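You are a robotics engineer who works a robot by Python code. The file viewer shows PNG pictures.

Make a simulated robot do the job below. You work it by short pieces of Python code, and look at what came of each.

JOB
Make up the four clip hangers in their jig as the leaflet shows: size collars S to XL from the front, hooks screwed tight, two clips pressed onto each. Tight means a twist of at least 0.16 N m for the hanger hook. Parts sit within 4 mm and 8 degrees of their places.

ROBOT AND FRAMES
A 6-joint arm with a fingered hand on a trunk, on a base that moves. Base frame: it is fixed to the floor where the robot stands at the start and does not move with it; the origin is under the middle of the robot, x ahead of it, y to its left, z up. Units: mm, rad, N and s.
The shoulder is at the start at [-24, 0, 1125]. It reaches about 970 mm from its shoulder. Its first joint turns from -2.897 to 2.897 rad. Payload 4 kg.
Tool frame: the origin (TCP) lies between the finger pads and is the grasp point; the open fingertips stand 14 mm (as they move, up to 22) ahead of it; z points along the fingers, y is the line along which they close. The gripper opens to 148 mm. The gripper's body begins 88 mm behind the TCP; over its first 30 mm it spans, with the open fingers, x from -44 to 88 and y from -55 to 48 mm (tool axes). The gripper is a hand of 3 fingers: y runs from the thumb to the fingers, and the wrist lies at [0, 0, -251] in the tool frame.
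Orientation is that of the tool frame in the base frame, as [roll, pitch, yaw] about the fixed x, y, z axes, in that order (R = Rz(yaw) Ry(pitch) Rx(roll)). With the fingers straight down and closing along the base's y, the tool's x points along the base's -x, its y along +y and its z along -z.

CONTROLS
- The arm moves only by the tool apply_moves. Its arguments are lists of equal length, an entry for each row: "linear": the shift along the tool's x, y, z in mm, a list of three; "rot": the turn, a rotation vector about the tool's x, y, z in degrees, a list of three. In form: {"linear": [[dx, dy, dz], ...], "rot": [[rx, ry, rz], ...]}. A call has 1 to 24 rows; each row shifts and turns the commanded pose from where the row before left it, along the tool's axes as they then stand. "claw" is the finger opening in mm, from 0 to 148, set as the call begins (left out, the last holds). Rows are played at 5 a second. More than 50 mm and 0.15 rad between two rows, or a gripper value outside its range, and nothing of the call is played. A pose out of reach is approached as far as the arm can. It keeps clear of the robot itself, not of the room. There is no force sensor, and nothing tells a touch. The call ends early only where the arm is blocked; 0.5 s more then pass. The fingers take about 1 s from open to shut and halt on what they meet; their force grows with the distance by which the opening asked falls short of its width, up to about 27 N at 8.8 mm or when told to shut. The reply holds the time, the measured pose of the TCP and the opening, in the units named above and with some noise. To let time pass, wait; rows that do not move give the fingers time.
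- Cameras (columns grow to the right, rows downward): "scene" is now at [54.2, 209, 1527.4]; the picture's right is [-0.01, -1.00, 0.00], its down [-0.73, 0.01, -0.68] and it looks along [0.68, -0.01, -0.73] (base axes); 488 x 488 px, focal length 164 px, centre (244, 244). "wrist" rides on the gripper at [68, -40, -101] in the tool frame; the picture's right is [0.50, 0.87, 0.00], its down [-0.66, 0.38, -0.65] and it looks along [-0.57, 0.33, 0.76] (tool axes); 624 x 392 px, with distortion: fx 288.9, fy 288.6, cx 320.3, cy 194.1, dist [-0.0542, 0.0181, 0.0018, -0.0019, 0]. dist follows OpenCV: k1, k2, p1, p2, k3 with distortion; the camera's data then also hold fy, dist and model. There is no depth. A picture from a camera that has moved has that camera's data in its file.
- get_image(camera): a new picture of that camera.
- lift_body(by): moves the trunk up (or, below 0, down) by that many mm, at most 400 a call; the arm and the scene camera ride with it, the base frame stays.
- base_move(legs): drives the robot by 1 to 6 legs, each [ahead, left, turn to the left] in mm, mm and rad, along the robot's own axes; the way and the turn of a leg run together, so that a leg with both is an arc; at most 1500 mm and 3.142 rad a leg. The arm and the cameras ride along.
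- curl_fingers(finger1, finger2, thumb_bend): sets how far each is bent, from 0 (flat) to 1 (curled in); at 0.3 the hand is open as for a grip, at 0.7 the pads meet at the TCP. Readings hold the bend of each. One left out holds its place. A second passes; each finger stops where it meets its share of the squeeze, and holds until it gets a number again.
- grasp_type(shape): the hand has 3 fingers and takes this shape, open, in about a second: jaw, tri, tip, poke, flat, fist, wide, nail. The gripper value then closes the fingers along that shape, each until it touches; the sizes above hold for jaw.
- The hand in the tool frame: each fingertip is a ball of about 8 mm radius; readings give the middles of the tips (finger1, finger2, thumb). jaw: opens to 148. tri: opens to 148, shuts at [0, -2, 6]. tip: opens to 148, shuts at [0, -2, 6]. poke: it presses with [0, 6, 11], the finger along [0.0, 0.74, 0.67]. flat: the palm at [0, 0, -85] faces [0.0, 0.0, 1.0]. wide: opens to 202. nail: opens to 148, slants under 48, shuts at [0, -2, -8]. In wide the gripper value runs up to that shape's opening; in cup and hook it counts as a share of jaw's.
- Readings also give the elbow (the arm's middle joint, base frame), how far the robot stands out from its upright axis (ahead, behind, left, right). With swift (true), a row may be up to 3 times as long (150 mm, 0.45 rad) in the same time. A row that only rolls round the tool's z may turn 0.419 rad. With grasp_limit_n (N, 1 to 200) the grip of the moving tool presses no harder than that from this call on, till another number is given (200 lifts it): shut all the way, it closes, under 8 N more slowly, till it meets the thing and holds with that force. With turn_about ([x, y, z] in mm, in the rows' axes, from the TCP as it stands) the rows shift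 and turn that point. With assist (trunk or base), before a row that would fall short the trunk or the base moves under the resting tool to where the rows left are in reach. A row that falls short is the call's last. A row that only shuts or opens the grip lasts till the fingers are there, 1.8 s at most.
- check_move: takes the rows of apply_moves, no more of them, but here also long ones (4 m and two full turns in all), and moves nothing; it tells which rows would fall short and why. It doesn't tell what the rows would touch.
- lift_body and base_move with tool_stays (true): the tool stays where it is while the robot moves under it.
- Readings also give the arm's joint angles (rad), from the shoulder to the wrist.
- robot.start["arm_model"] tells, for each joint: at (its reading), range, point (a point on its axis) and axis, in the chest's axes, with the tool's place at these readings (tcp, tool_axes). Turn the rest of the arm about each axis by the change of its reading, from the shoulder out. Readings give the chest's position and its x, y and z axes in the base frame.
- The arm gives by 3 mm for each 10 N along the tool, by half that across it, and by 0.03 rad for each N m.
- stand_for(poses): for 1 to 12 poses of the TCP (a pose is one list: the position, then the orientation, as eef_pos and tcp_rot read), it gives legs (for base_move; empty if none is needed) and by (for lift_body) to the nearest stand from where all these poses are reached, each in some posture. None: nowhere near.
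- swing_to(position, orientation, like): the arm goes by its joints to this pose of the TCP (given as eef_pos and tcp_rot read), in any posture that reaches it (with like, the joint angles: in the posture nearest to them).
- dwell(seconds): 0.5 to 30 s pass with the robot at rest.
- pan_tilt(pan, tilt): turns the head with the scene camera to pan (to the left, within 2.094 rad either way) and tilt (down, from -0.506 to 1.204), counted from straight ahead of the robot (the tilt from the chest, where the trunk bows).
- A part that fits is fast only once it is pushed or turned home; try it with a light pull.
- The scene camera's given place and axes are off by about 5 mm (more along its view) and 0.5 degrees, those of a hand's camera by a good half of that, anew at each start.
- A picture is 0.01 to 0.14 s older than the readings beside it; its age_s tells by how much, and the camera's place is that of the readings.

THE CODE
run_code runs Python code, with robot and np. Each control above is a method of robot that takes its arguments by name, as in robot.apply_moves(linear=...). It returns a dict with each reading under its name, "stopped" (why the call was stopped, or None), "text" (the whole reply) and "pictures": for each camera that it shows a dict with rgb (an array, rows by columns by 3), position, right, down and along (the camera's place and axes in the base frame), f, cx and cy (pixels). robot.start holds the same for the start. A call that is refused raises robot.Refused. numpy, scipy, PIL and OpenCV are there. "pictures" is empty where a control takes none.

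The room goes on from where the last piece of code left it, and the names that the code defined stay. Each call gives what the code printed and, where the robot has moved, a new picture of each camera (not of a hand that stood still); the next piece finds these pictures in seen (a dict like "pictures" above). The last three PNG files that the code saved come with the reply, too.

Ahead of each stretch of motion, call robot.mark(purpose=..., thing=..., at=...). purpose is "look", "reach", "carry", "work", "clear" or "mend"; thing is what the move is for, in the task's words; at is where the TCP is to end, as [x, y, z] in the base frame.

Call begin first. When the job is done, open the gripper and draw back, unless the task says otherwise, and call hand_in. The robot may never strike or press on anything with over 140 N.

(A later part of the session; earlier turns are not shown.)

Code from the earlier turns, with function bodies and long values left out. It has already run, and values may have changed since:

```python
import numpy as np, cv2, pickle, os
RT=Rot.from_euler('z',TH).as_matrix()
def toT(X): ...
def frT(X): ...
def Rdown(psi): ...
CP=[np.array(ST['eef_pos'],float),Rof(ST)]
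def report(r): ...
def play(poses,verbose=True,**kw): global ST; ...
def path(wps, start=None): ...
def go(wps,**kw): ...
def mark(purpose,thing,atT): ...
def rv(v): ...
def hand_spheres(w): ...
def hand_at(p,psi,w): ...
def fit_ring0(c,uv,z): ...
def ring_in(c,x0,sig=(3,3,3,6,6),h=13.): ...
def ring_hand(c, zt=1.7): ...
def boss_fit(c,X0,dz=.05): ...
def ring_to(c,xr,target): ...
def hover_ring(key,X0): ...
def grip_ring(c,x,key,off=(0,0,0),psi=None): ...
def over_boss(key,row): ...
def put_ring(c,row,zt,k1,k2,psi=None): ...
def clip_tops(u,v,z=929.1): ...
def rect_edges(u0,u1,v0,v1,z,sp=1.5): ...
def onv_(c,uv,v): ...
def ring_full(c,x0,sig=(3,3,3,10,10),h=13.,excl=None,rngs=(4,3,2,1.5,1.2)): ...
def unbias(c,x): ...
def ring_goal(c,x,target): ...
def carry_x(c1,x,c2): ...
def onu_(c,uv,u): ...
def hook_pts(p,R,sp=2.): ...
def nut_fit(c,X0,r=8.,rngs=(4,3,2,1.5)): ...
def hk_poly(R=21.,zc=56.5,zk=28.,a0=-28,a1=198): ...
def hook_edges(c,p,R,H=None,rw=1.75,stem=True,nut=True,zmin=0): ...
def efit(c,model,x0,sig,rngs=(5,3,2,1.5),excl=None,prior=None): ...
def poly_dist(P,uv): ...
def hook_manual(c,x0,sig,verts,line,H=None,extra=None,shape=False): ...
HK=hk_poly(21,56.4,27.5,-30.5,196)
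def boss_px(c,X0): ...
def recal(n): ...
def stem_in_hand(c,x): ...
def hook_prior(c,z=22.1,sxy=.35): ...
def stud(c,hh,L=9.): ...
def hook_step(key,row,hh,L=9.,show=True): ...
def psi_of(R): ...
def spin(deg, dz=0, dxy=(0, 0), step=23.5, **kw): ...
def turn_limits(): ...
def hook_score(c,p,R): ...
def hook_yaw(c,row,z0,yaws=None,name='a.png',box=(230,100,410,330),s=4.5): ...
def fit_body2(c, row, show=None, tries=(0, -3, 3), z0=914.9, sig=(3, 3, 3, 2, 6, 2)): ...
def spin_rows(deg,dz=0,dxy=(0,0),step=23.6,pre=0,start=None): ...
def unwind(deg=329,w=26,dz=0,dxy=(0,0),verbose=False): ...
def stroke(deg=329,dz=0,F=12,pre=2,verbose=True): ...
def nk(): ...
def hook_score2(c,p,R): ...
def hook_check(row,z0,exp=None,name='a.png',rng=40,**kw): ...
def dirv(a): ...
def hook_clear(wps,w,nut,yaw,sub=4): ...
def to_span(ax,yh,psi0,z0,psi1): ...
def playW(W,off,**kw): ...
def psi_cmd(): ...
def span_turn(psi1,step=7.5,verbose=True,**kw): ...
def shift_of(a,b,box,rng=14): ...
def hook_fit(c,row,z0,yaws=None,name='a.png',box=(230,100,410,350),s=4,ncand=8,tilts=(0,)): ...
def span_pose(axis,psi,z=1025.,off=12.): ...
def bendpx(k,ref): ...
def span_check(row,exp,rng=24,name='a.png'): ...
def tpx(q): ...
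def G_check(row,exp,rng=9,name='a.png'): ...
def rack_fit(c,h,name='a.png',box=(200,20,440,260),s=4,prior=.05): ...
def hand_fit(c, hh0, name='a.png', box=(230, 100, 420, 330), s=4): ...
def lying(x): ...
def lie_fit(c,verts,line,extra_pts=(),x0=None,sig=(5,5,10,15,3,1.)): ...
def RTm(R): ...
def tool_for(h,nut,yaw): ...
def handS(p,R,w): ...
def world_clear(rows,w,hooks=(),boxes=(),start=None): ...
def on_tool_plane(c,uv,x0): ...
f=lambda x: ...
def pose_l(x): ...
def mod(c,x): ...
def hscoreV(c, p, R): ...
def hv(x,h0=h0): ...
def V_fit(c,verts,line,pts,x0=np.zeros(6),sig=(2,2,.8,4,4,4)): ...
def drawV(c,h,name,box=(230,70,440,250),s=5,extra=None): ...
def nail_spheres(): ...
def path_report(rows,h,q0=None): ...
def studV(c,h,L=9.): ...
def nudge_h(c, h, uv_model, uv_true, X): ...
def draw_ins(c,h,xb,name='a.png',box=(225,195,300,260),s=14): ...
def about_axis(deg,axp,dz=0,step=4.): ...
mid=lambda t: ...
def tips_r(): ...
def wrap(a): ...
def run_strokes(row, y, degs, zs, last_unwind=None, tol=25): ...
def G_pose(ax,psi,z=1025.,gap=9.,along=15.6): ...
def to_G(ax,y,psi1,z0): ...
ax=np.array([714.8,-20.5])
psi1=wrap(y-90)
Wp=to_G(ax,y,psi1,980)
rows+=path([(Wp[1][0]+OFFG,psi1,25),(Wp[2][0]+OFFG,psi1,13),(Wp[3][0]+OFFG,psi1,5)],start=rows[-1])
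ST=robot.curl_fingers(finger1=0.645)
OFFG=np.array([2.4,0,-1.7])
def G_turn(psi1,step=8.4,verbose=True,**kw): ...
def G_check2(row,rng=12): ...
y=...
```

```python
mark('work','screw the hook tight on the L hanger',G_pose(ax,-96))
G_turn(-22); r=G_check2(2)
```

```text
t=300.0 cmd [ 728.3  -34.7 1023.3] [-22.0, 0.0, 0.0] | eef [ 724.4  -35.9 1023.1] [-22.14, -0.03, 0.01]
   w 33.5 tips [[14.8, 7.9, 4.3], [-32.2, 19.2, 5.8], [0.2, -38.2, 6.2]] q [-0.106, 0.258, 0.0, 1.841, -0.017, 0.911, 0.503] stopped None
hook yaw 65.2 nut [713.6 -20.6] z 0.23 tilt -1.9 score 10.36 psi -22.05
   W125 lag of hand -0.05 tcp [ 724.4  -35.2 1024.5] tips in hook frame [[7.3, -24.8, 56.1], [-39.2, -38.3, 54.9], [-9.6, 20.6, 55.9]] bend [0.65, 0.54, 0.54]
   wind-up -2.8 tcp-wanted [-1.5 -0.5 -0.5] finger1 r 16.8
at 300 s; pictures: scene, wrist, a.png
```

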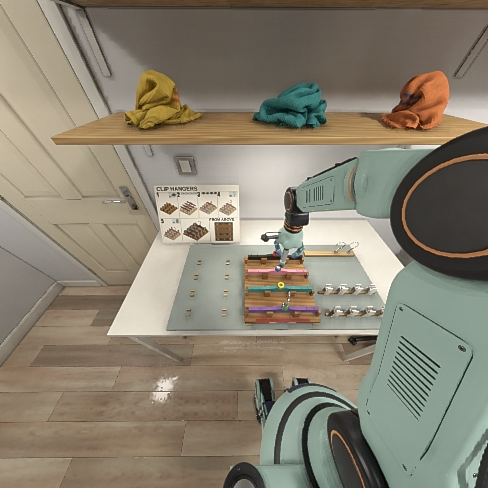

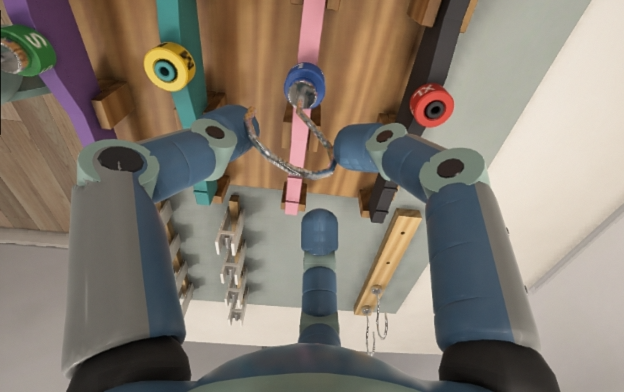

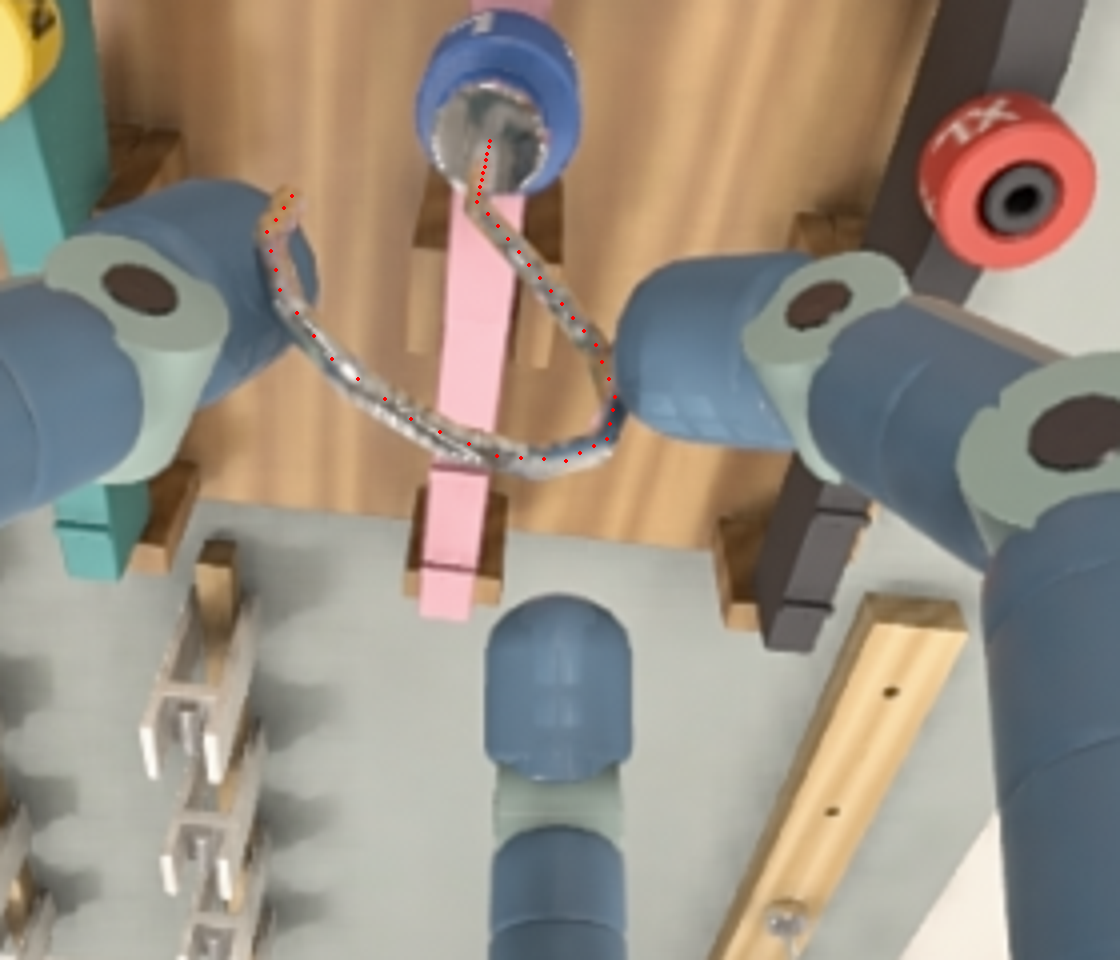

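```python
G_turn(-82); r=G_check2(2)
```

```text
t=302.1 cmd [ 710.5  -37.2 1023.3] [-82.0, 0.0, 0.0] | eef [ 707.9  -37.5 1025.1] [-82.25, 0.0, -0.03]
   w 36.3 tips [[14.4, 12.1, 5.1], [-32.2, 19.2, 5.8], [0.2, -36.8, 5.8]] q [-0.105, 0.218, 0.0, 1.902, -0.017, 0.888, 1.553] stopped None
hook yaw 21.9 nut [717.4 -20.1] z -0.75 tilt 2.3 score 10.19 psi -82.27
   W126 lag of hand -0.27 tcp [ 707.4  -37.6 1024.6] tips in hook frame [[-6.9, -26.9, 57.3], [-53.8, -22.4, 55.0], [-8.7, 24.0, 56.0]] bend [0.65, 0.54, 0.54]
   wind-up 14.1 tcp-wanted [-0.7 -0.4 -0.4] finger1 r 18.8
at 302 s; pictures: scene, wrist, a.png
```

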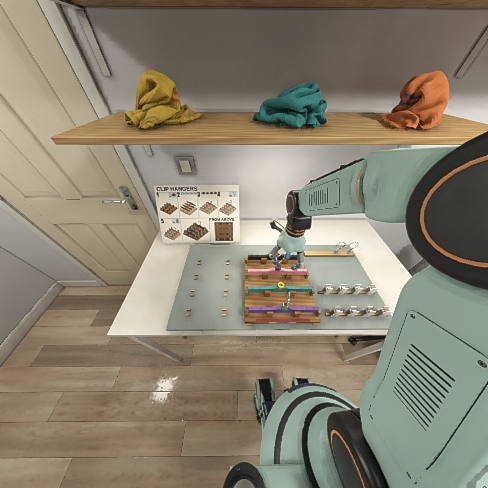

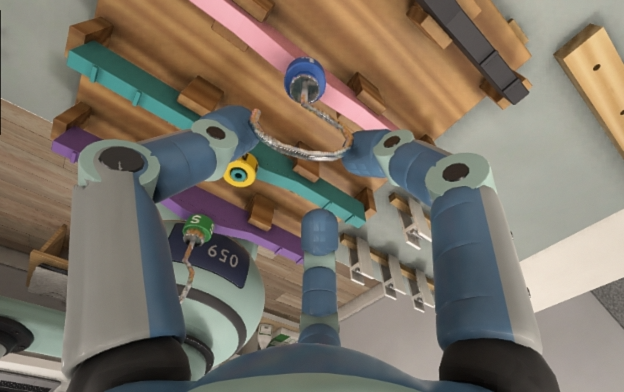

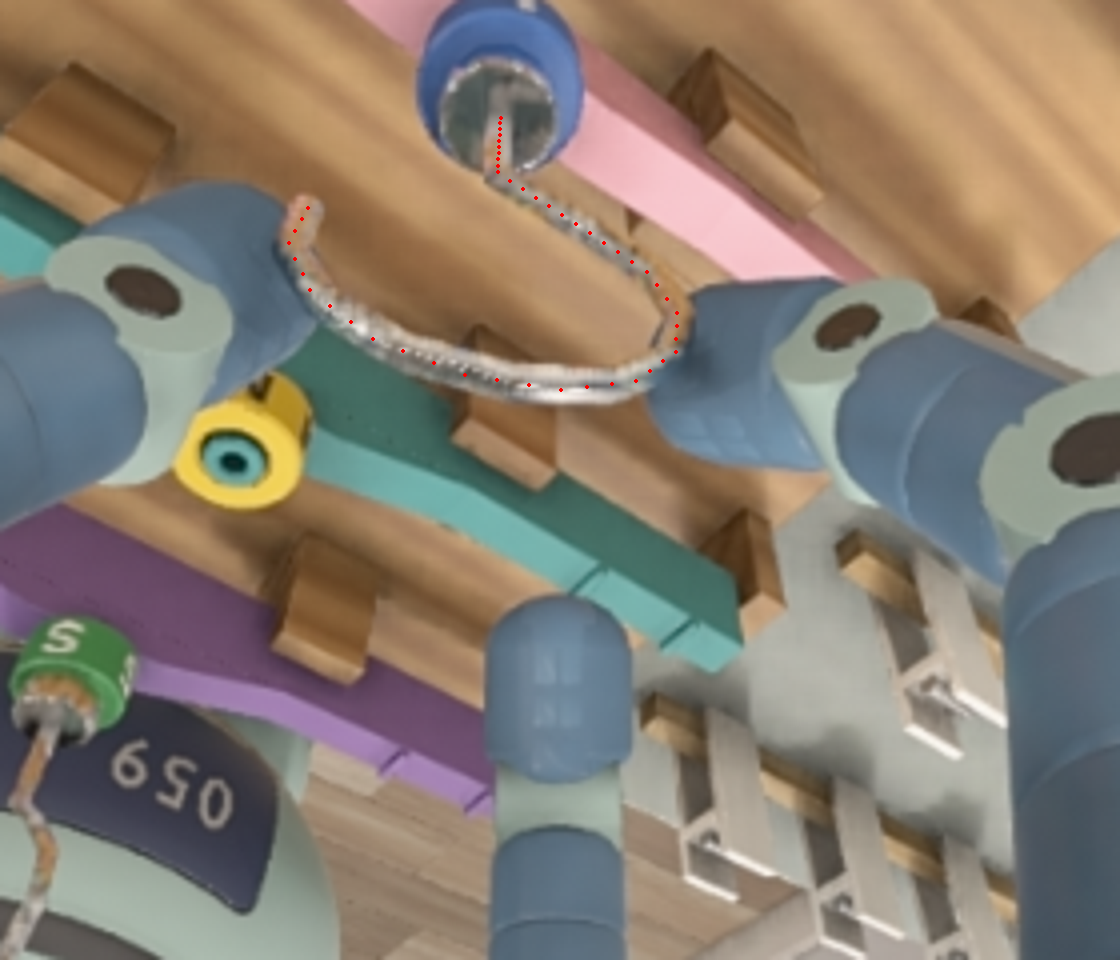

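```python
print(np.round(HK,1))
def G_pose(ax,psi,z=1025.,gap=9.,along=10.1): return np.r_[ax[0],ax[1],z]-gap*dirv(psi+90)+along*dirv(psi)
y=21.9
for w in (46,50):
  for gap in (9,11):
    print(w,gap,hook_clear([(G_pose(ax,-65,gap=gap),-65),(G_pose(ax,-65,gap=gap),-65)],w,[*ax,963.],y,1))
# finger1 as it curls in: distance to the wire
Pk=hook_pts(np.r_[ax,963.],rv([0,0,y]),1.)
for w in (46,30,22,18,14,10):
    H=hand_at(G_pose(ax,-65),-65,w); Ht=hand_spheres(w); az=np.degrees(np.arctan2(Ht[:,1],Ht[:,0])); m=np.abs(az-30)<20
    d=np.linalg.norm(H[m][:,None,:3]-Pk[None],axis=2)-H[m][:,3:4]-1.7; i,j=np.unravel_index(d.argmin(),d.shape)
    print(w,round(d.min(),1),np.round(Ht[m][i],1),np.round((Pk[j]-np.r_[ax,963.])@rv([0,0,y]),1))
```

```text
[[  0.    0.    7.5]
 [  0.    0.   27.5]
 [  0.  -18.1  45.7]
 [  0.  -20.9  54.4]
 [  0.  -19.8  63.5]
 [  0.  -14.8  71.2]
 [  0.   -7.1  76.2]
 [  0.    2.   77.3]
 [  0.   10.7  74.5]
 [  0.   17.3  68.2]
 [  0.   20.7  59.7]
 [  0.   20.2  50.6]]
46 9 [np.float64(-0.6)]
46 11 [np.float64(1.4)]
50 9 [np.float64(-0.3)]
50 11 [np.float64(1.7)]
46 8.9 [26.8 15.5  6.   9. ] [ -0.  -20.8  55.6]
30 1.4 [19.9 11.5  6.   9. ] [ -0.  -20.8  55.6]
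22 -2.0 [16.5  9.5  6.   9. ] [  0.  -20.6  56.7]
18 -3.5 [14.7  8.5  6.   9. ] [  0.  -20.6  56.7]
14 -4.7 [13.   7.5  6.   9. ] [  0.  -20.6  56.7]
10 -5.4 [11.3  6.5  6.   9. ] [  0.  -20.6  56.7]
at 302 s; pictures: none, as the robot has not moved
```

```python
def G_pose(ax,psi,z=1025.,gap=9.,along=9.3): return np.r_[ax[0],ax[1],z]-gap*dirv(psi+90)+along*dirv(psi)
mark('mend','take the L hook again inside its loop',G_pose(ax,-65))
go([(toT(CP[0]),CP[1],10,1),(G_pose(ax,-65,gap=9.5)+OFFG,-65,10,3)],claw=44,grasp_limit_n=24)
y,pp,c=G_check(2,22,9)
```

```text
t=303.6 cmd [ 712.5  -32.9 1023.3] [-65.0, 0.0, 0.0] | eef [ 710.4  -33.2 1025.2] [-65.12, -0.04, -0.05]
   w 45.1 tips [[29.6, 17.3, 6.4], [-26.3, 14.6, 5.8], [0.1, -29.8, 6.5]] q [-0.115, 0.225, 0.0, 1.892, -0.019, 0.892, 1.264] stopped None
hook yaw 23.1 nut [714.3 -20.2] z -0.74 tilt -0.2 score 10.66 psi -65.05
   W127 lag of hand -0.05 tcp [ 710.   -33.3 1025.1] tips in hook frame [[21.3, -26.8, 56.3], [-34.7, -25.9, 57.1], [-9.8, 19.3, 56.5]] bend [0.55, 0.58, 0.58]
at 304 s; pictures: scene, wrist, a.png
```

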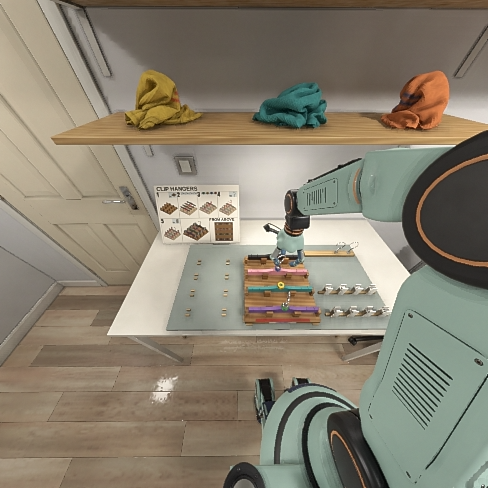

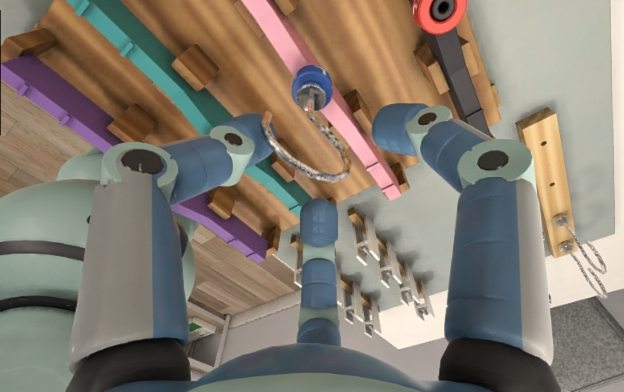

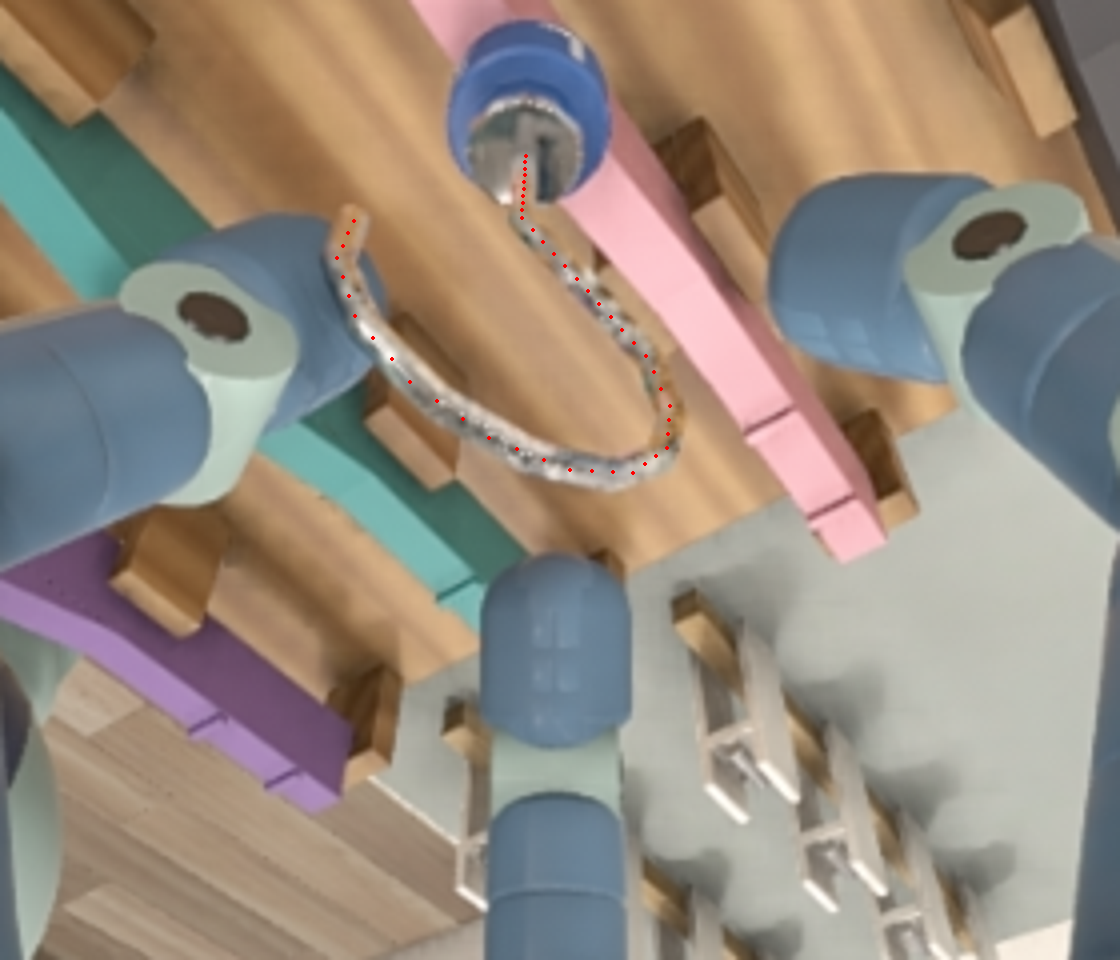

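```python
mark('work','screw the hook tight on the L hanger',G_pose(ax,-96))
ST=robot.curl_fingers(finger1=0.65); print(ST['tcp_rot'],ST['fingertips'],ST['eef_pos'])
y,pp,c=G_check2(2,12)
```

```text
[3.141, 0.001, 0.731] [[13.9, 8.1, 4.2], [-26.3, 14.6, 5.8], [0.1, -29.8, 6.5]] [689.1, 175.9, 1024.9]
hook yaw 20.7 nut [712.9 -20.7] z -1.24 tilt -2.1 score 9.8 psi -65.04
   W128 lag of hand -0.04 tcp [ 709.9  -33.3 1024.9] tips in hook frame [[9.3, -18.5, 58.4], [-30.3, -28.0, 58.1], [-7.3, 18.3, 57.2]] bend [0.66, 0.58, 0.58]
   wind-up -4.3 tcp-wanted [-0.6 -0.5 -0.1] finger1 r 16.1
at 305 s; pictures: scene, wrist, a.png
```

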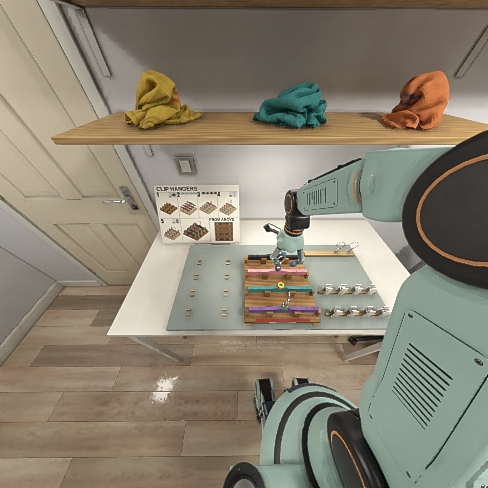

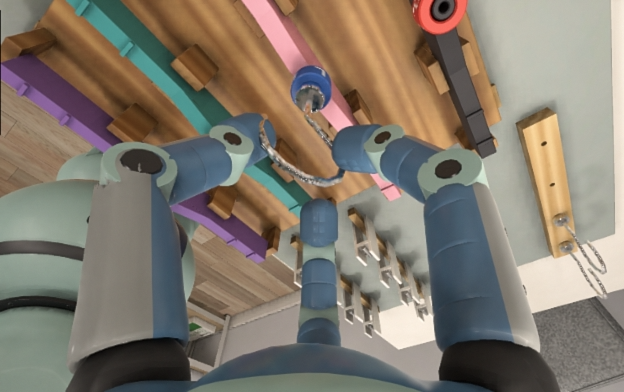

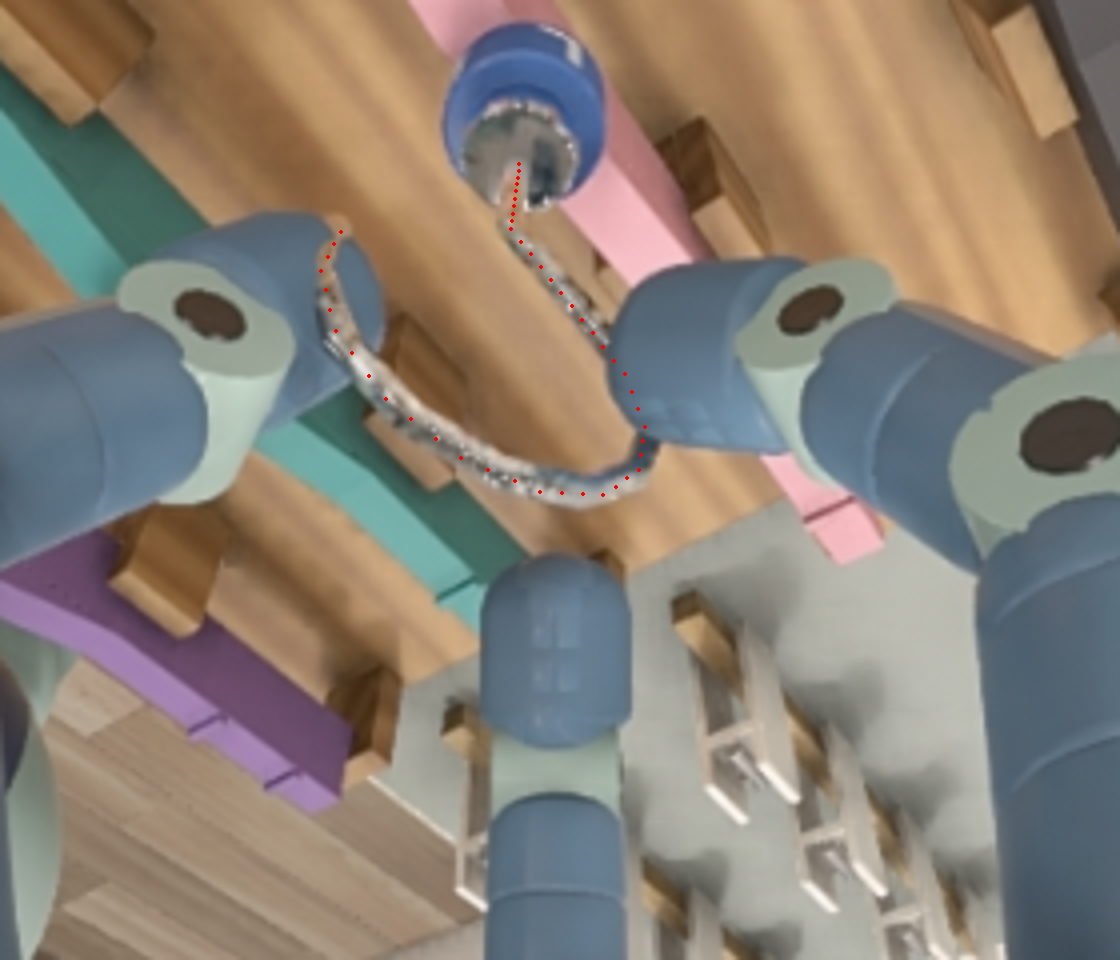

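```python
G_turn(-82,step=5.7); y,pp,c=G_check2(2,15)
```

```text
t=305.9 cmd [ 709.6  -31.  1023.3] [-82.0, 0.0, 0.0] | eef [ 705.8  -31.6 1025.8] [-81.96, -0.0, 0.03]
   w 27.8 tips [[17.5, 8.9, 8.3], [-26.3, 14.6, 5.8], [-0.1, -29.4, 6.5]] q [-0.12, 0.215, 0.0, 1.906, -0.021, 0.888, 1.564] stopped None
hook yaw 9.4 nut [714.6 -19.6] z 0.69 tilt -0.4 score 10.1 psi -81.94
   W129 lag of hand 0.06 tcp [ 706.   -31.1 1025.6] tips in hook frame [[7.3, -19.2, 53.5], [-36.6, -23.9, 56.4], [-9.4, 19.5, 55.6]] bend [0.63, 0.58, 0.58]
   wind-up 1.3 tcp-wanted [-1.2 -0.1  0.6] finger1 r 19.6
at 306 s; pictures: scene, wrist, a.png
```

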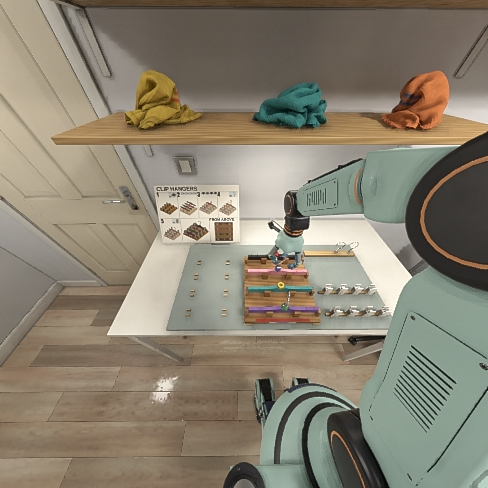

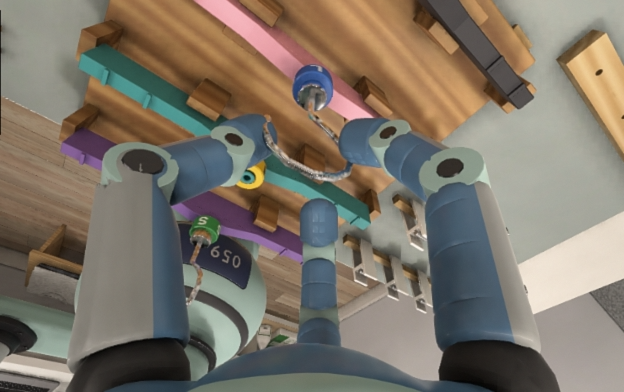

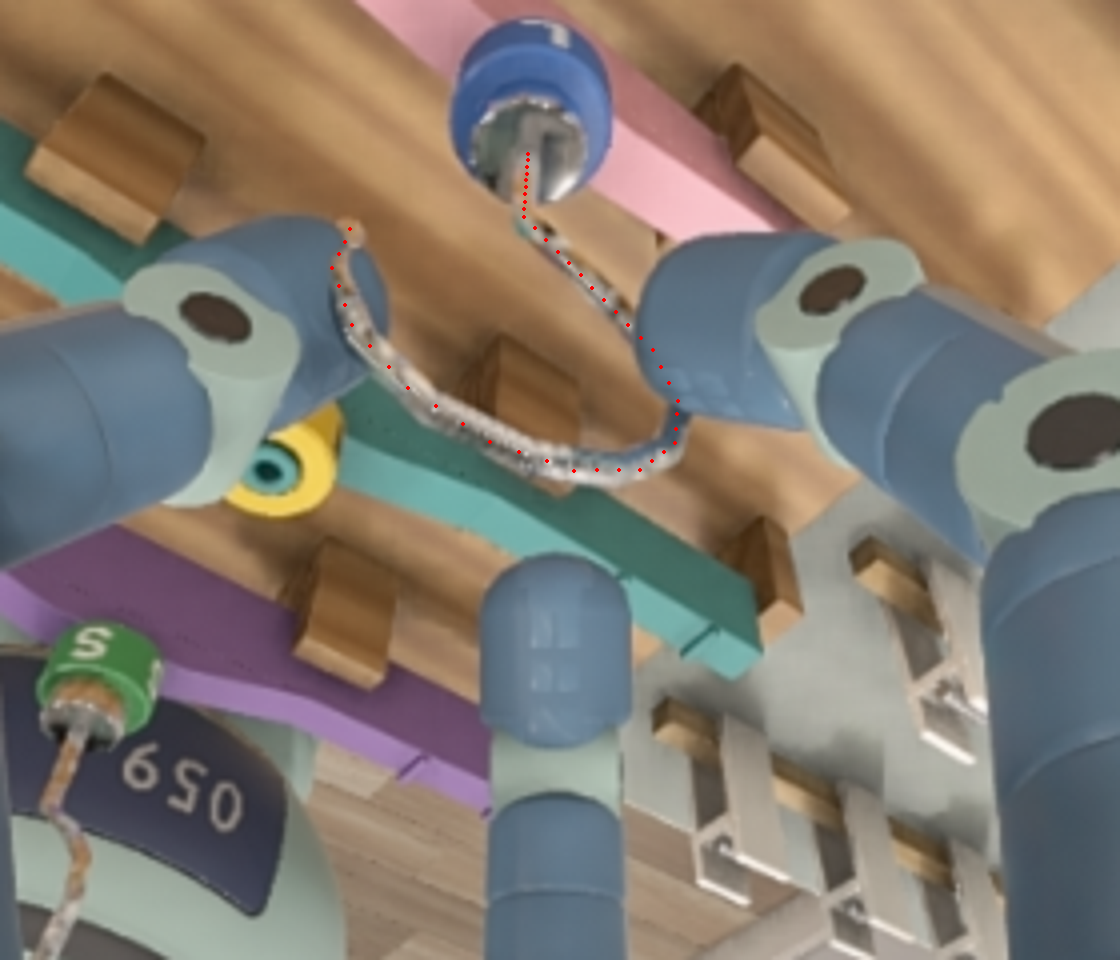

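```python
G_turn(-99,step=5.7); y,pp,c=G_check2(2,15)
```

```text
t=307.0 cmd [ 706.9  -28.3 1023.3] [-99.0, 0.0, 0.0] | eef [ 704.9  -29.3 1025. ] [-98.86, -0.14, -0.19]
   w 26.8 tips [[19.0, 8.0, 7.4], [-26.3, 14.6, 5.8], [0.8, -30.2, 5.9]] q [-0.127, 0.215, 0.0, 1.908, -0.024, 0.892, 1.868] stopped None
hook yaw -6.0 nut [714.1 -20.3] z -0.97 tilt 0.3 score 9.47 psi -98.85
   W130 lag of hand 0.15 tcp [ 704.   -29.1 1025.2] tips in hook frame [[9.1, -18.7, 55.7], [-36.5, -23.1, 57.4], [-7.2, 20.3, 57.2]] bend [0.63, 0.58, 0.58]
   wind-up 2.8 tcp-wanted [-0.5 -0.8  0.2] finger1 r 20.6
at 307 s; pictures: scene, wrist, a.png
```

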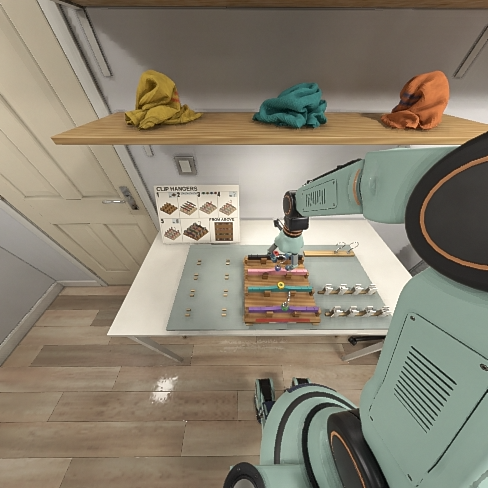

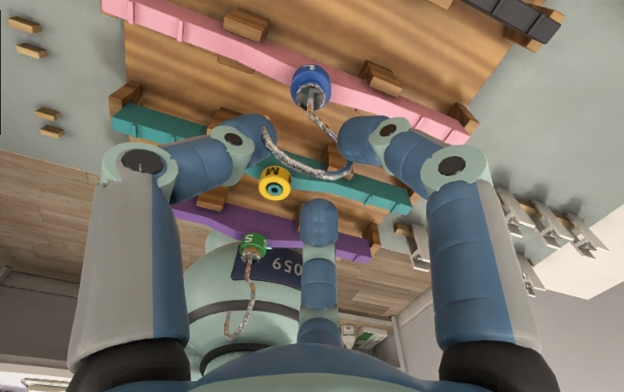

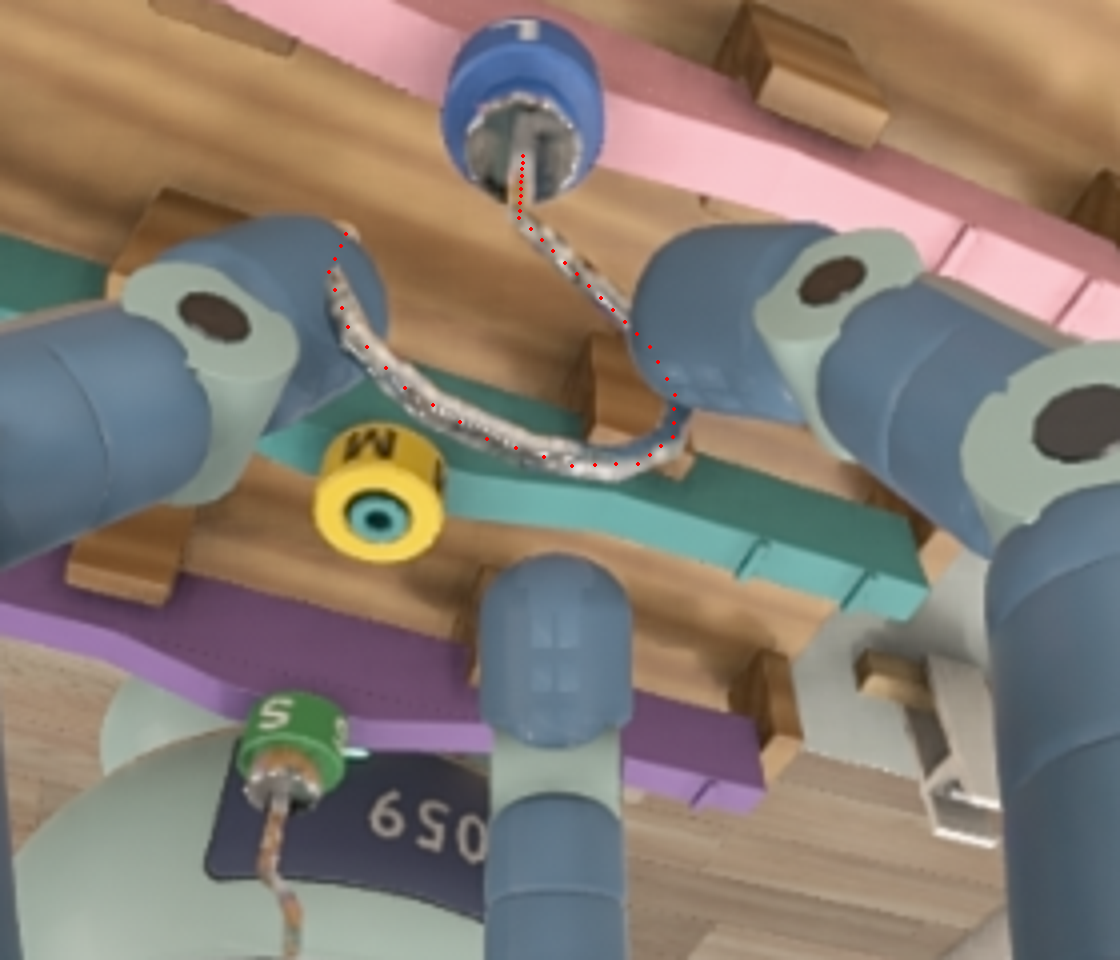

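```python
G_turn(-107,step=4); y,pp,c=G_check(2,-10,12); print('wind-up',round(wrap(y-90-psi_of(RT@c['tR'])),1))
```

```text
t=307.9 cmd [ 705.9  -26.8 1023.3] [-107.0, 0.0, 0.0] | eef [ 701.7  -26.9 1026.5] [-106.71, -0.0, -0.21]
   w 27.7 tips [[20.0, 8.6, 8.5], [-26.3, 14.6, 5.8], [0.3, -29.0, 6.7]] q [-0.133, 0.211, 0.0, 1.913, -0.028, 0.888, 2.012] stopped None
hook yaw -9.3 nut [715.4 -20.2] z 0.06 tilt 0.7 score 9.63 psi -106.74
   W131 lag of hand 0.26 tcp [ 703.   -27.  1025.7] tips in hook frame [[6.9, -19.9, 54.2], [-39.8, -19.9, 56.4], [-7.8, 19.9, 55.8]] bend [0.62, 0.58, 0.58]
wind-up 7.4
at 308 s; pictures: scene, wrist, a.png
```

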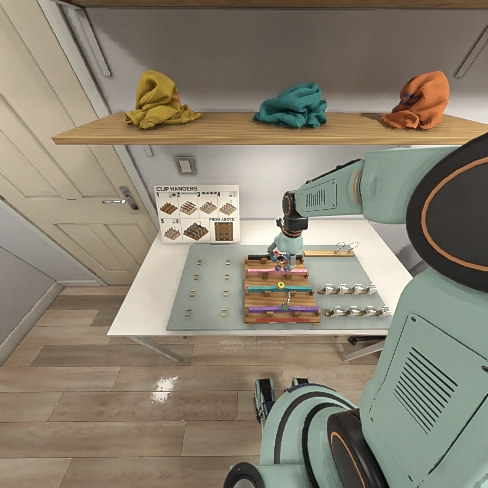

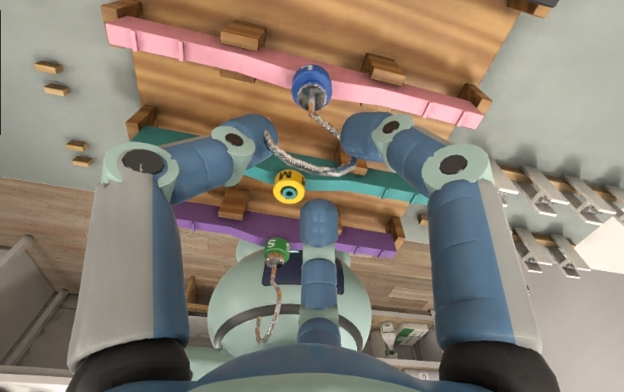

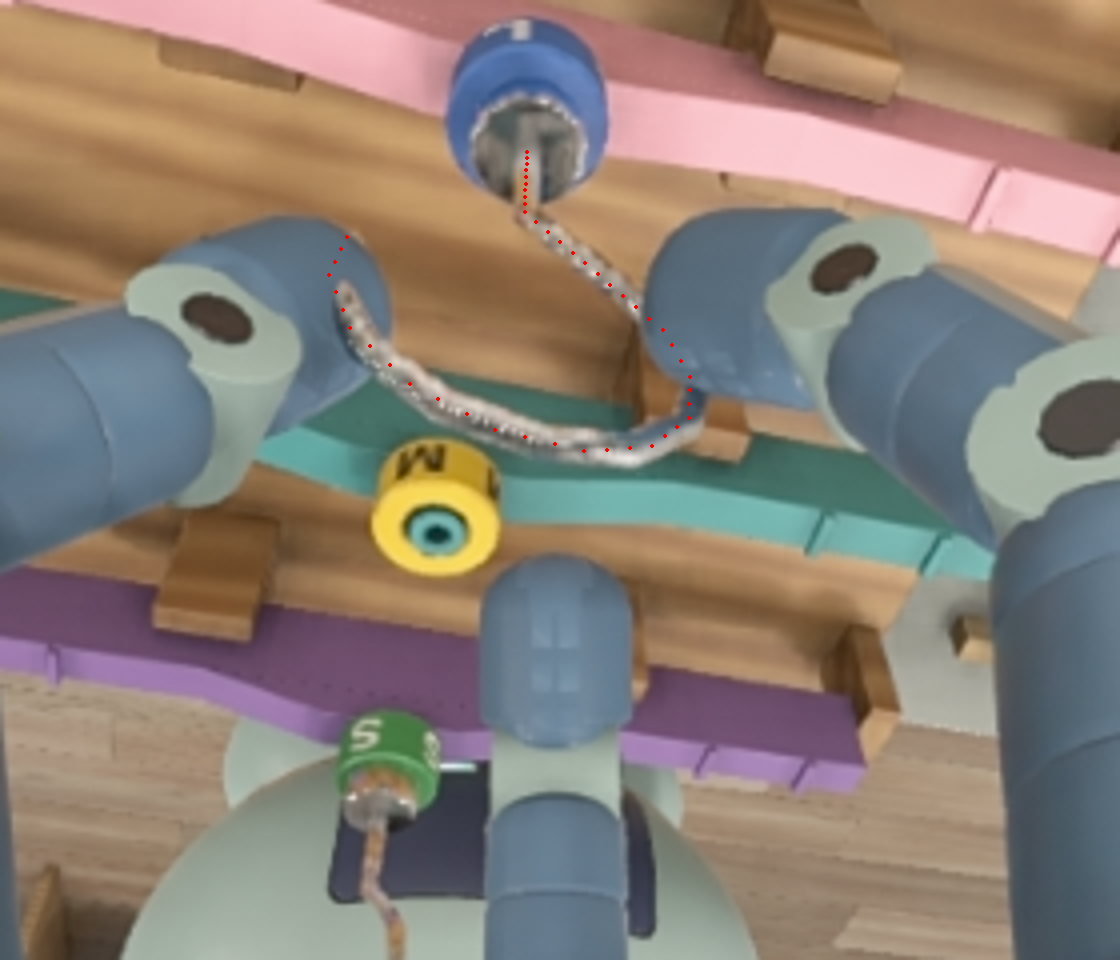

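```python
ST=robot.curl_fingers(finger1=0.76); print(ST['tcp_rot'],ST['fingertips'],ST['eef_pos'])
y,pp,c=G_check(2,-12,12); print('wind-up',round(wrap(y-90-psi_of(RT@c['tR'])),1))
```

```text
[3.138, 0.001, 0.006] [[16.7, 6.0, 6.6], [-26.3, 14.6, 5.8], [0.3, -29.0, 6.7]] [679.2, 179.4, 1026.2]
hook yaw -11.8 nut [714.4 -21.1] z -0.87 tilt -0.2 score 9.2 psi -106.58
   W132 lag of hand 0.42 tcp [ 703.3  -27.2 1025.3] tips in hook frame [[6.7, -15.6, 56.5], [-36.9, -20.6, 57.6], [-6.8, 20.7, 56.4]] bend [0.65, 0.58, 0.58]
wind-up 4.8
at 309 s; pictures: scene, wrist, a.png
```

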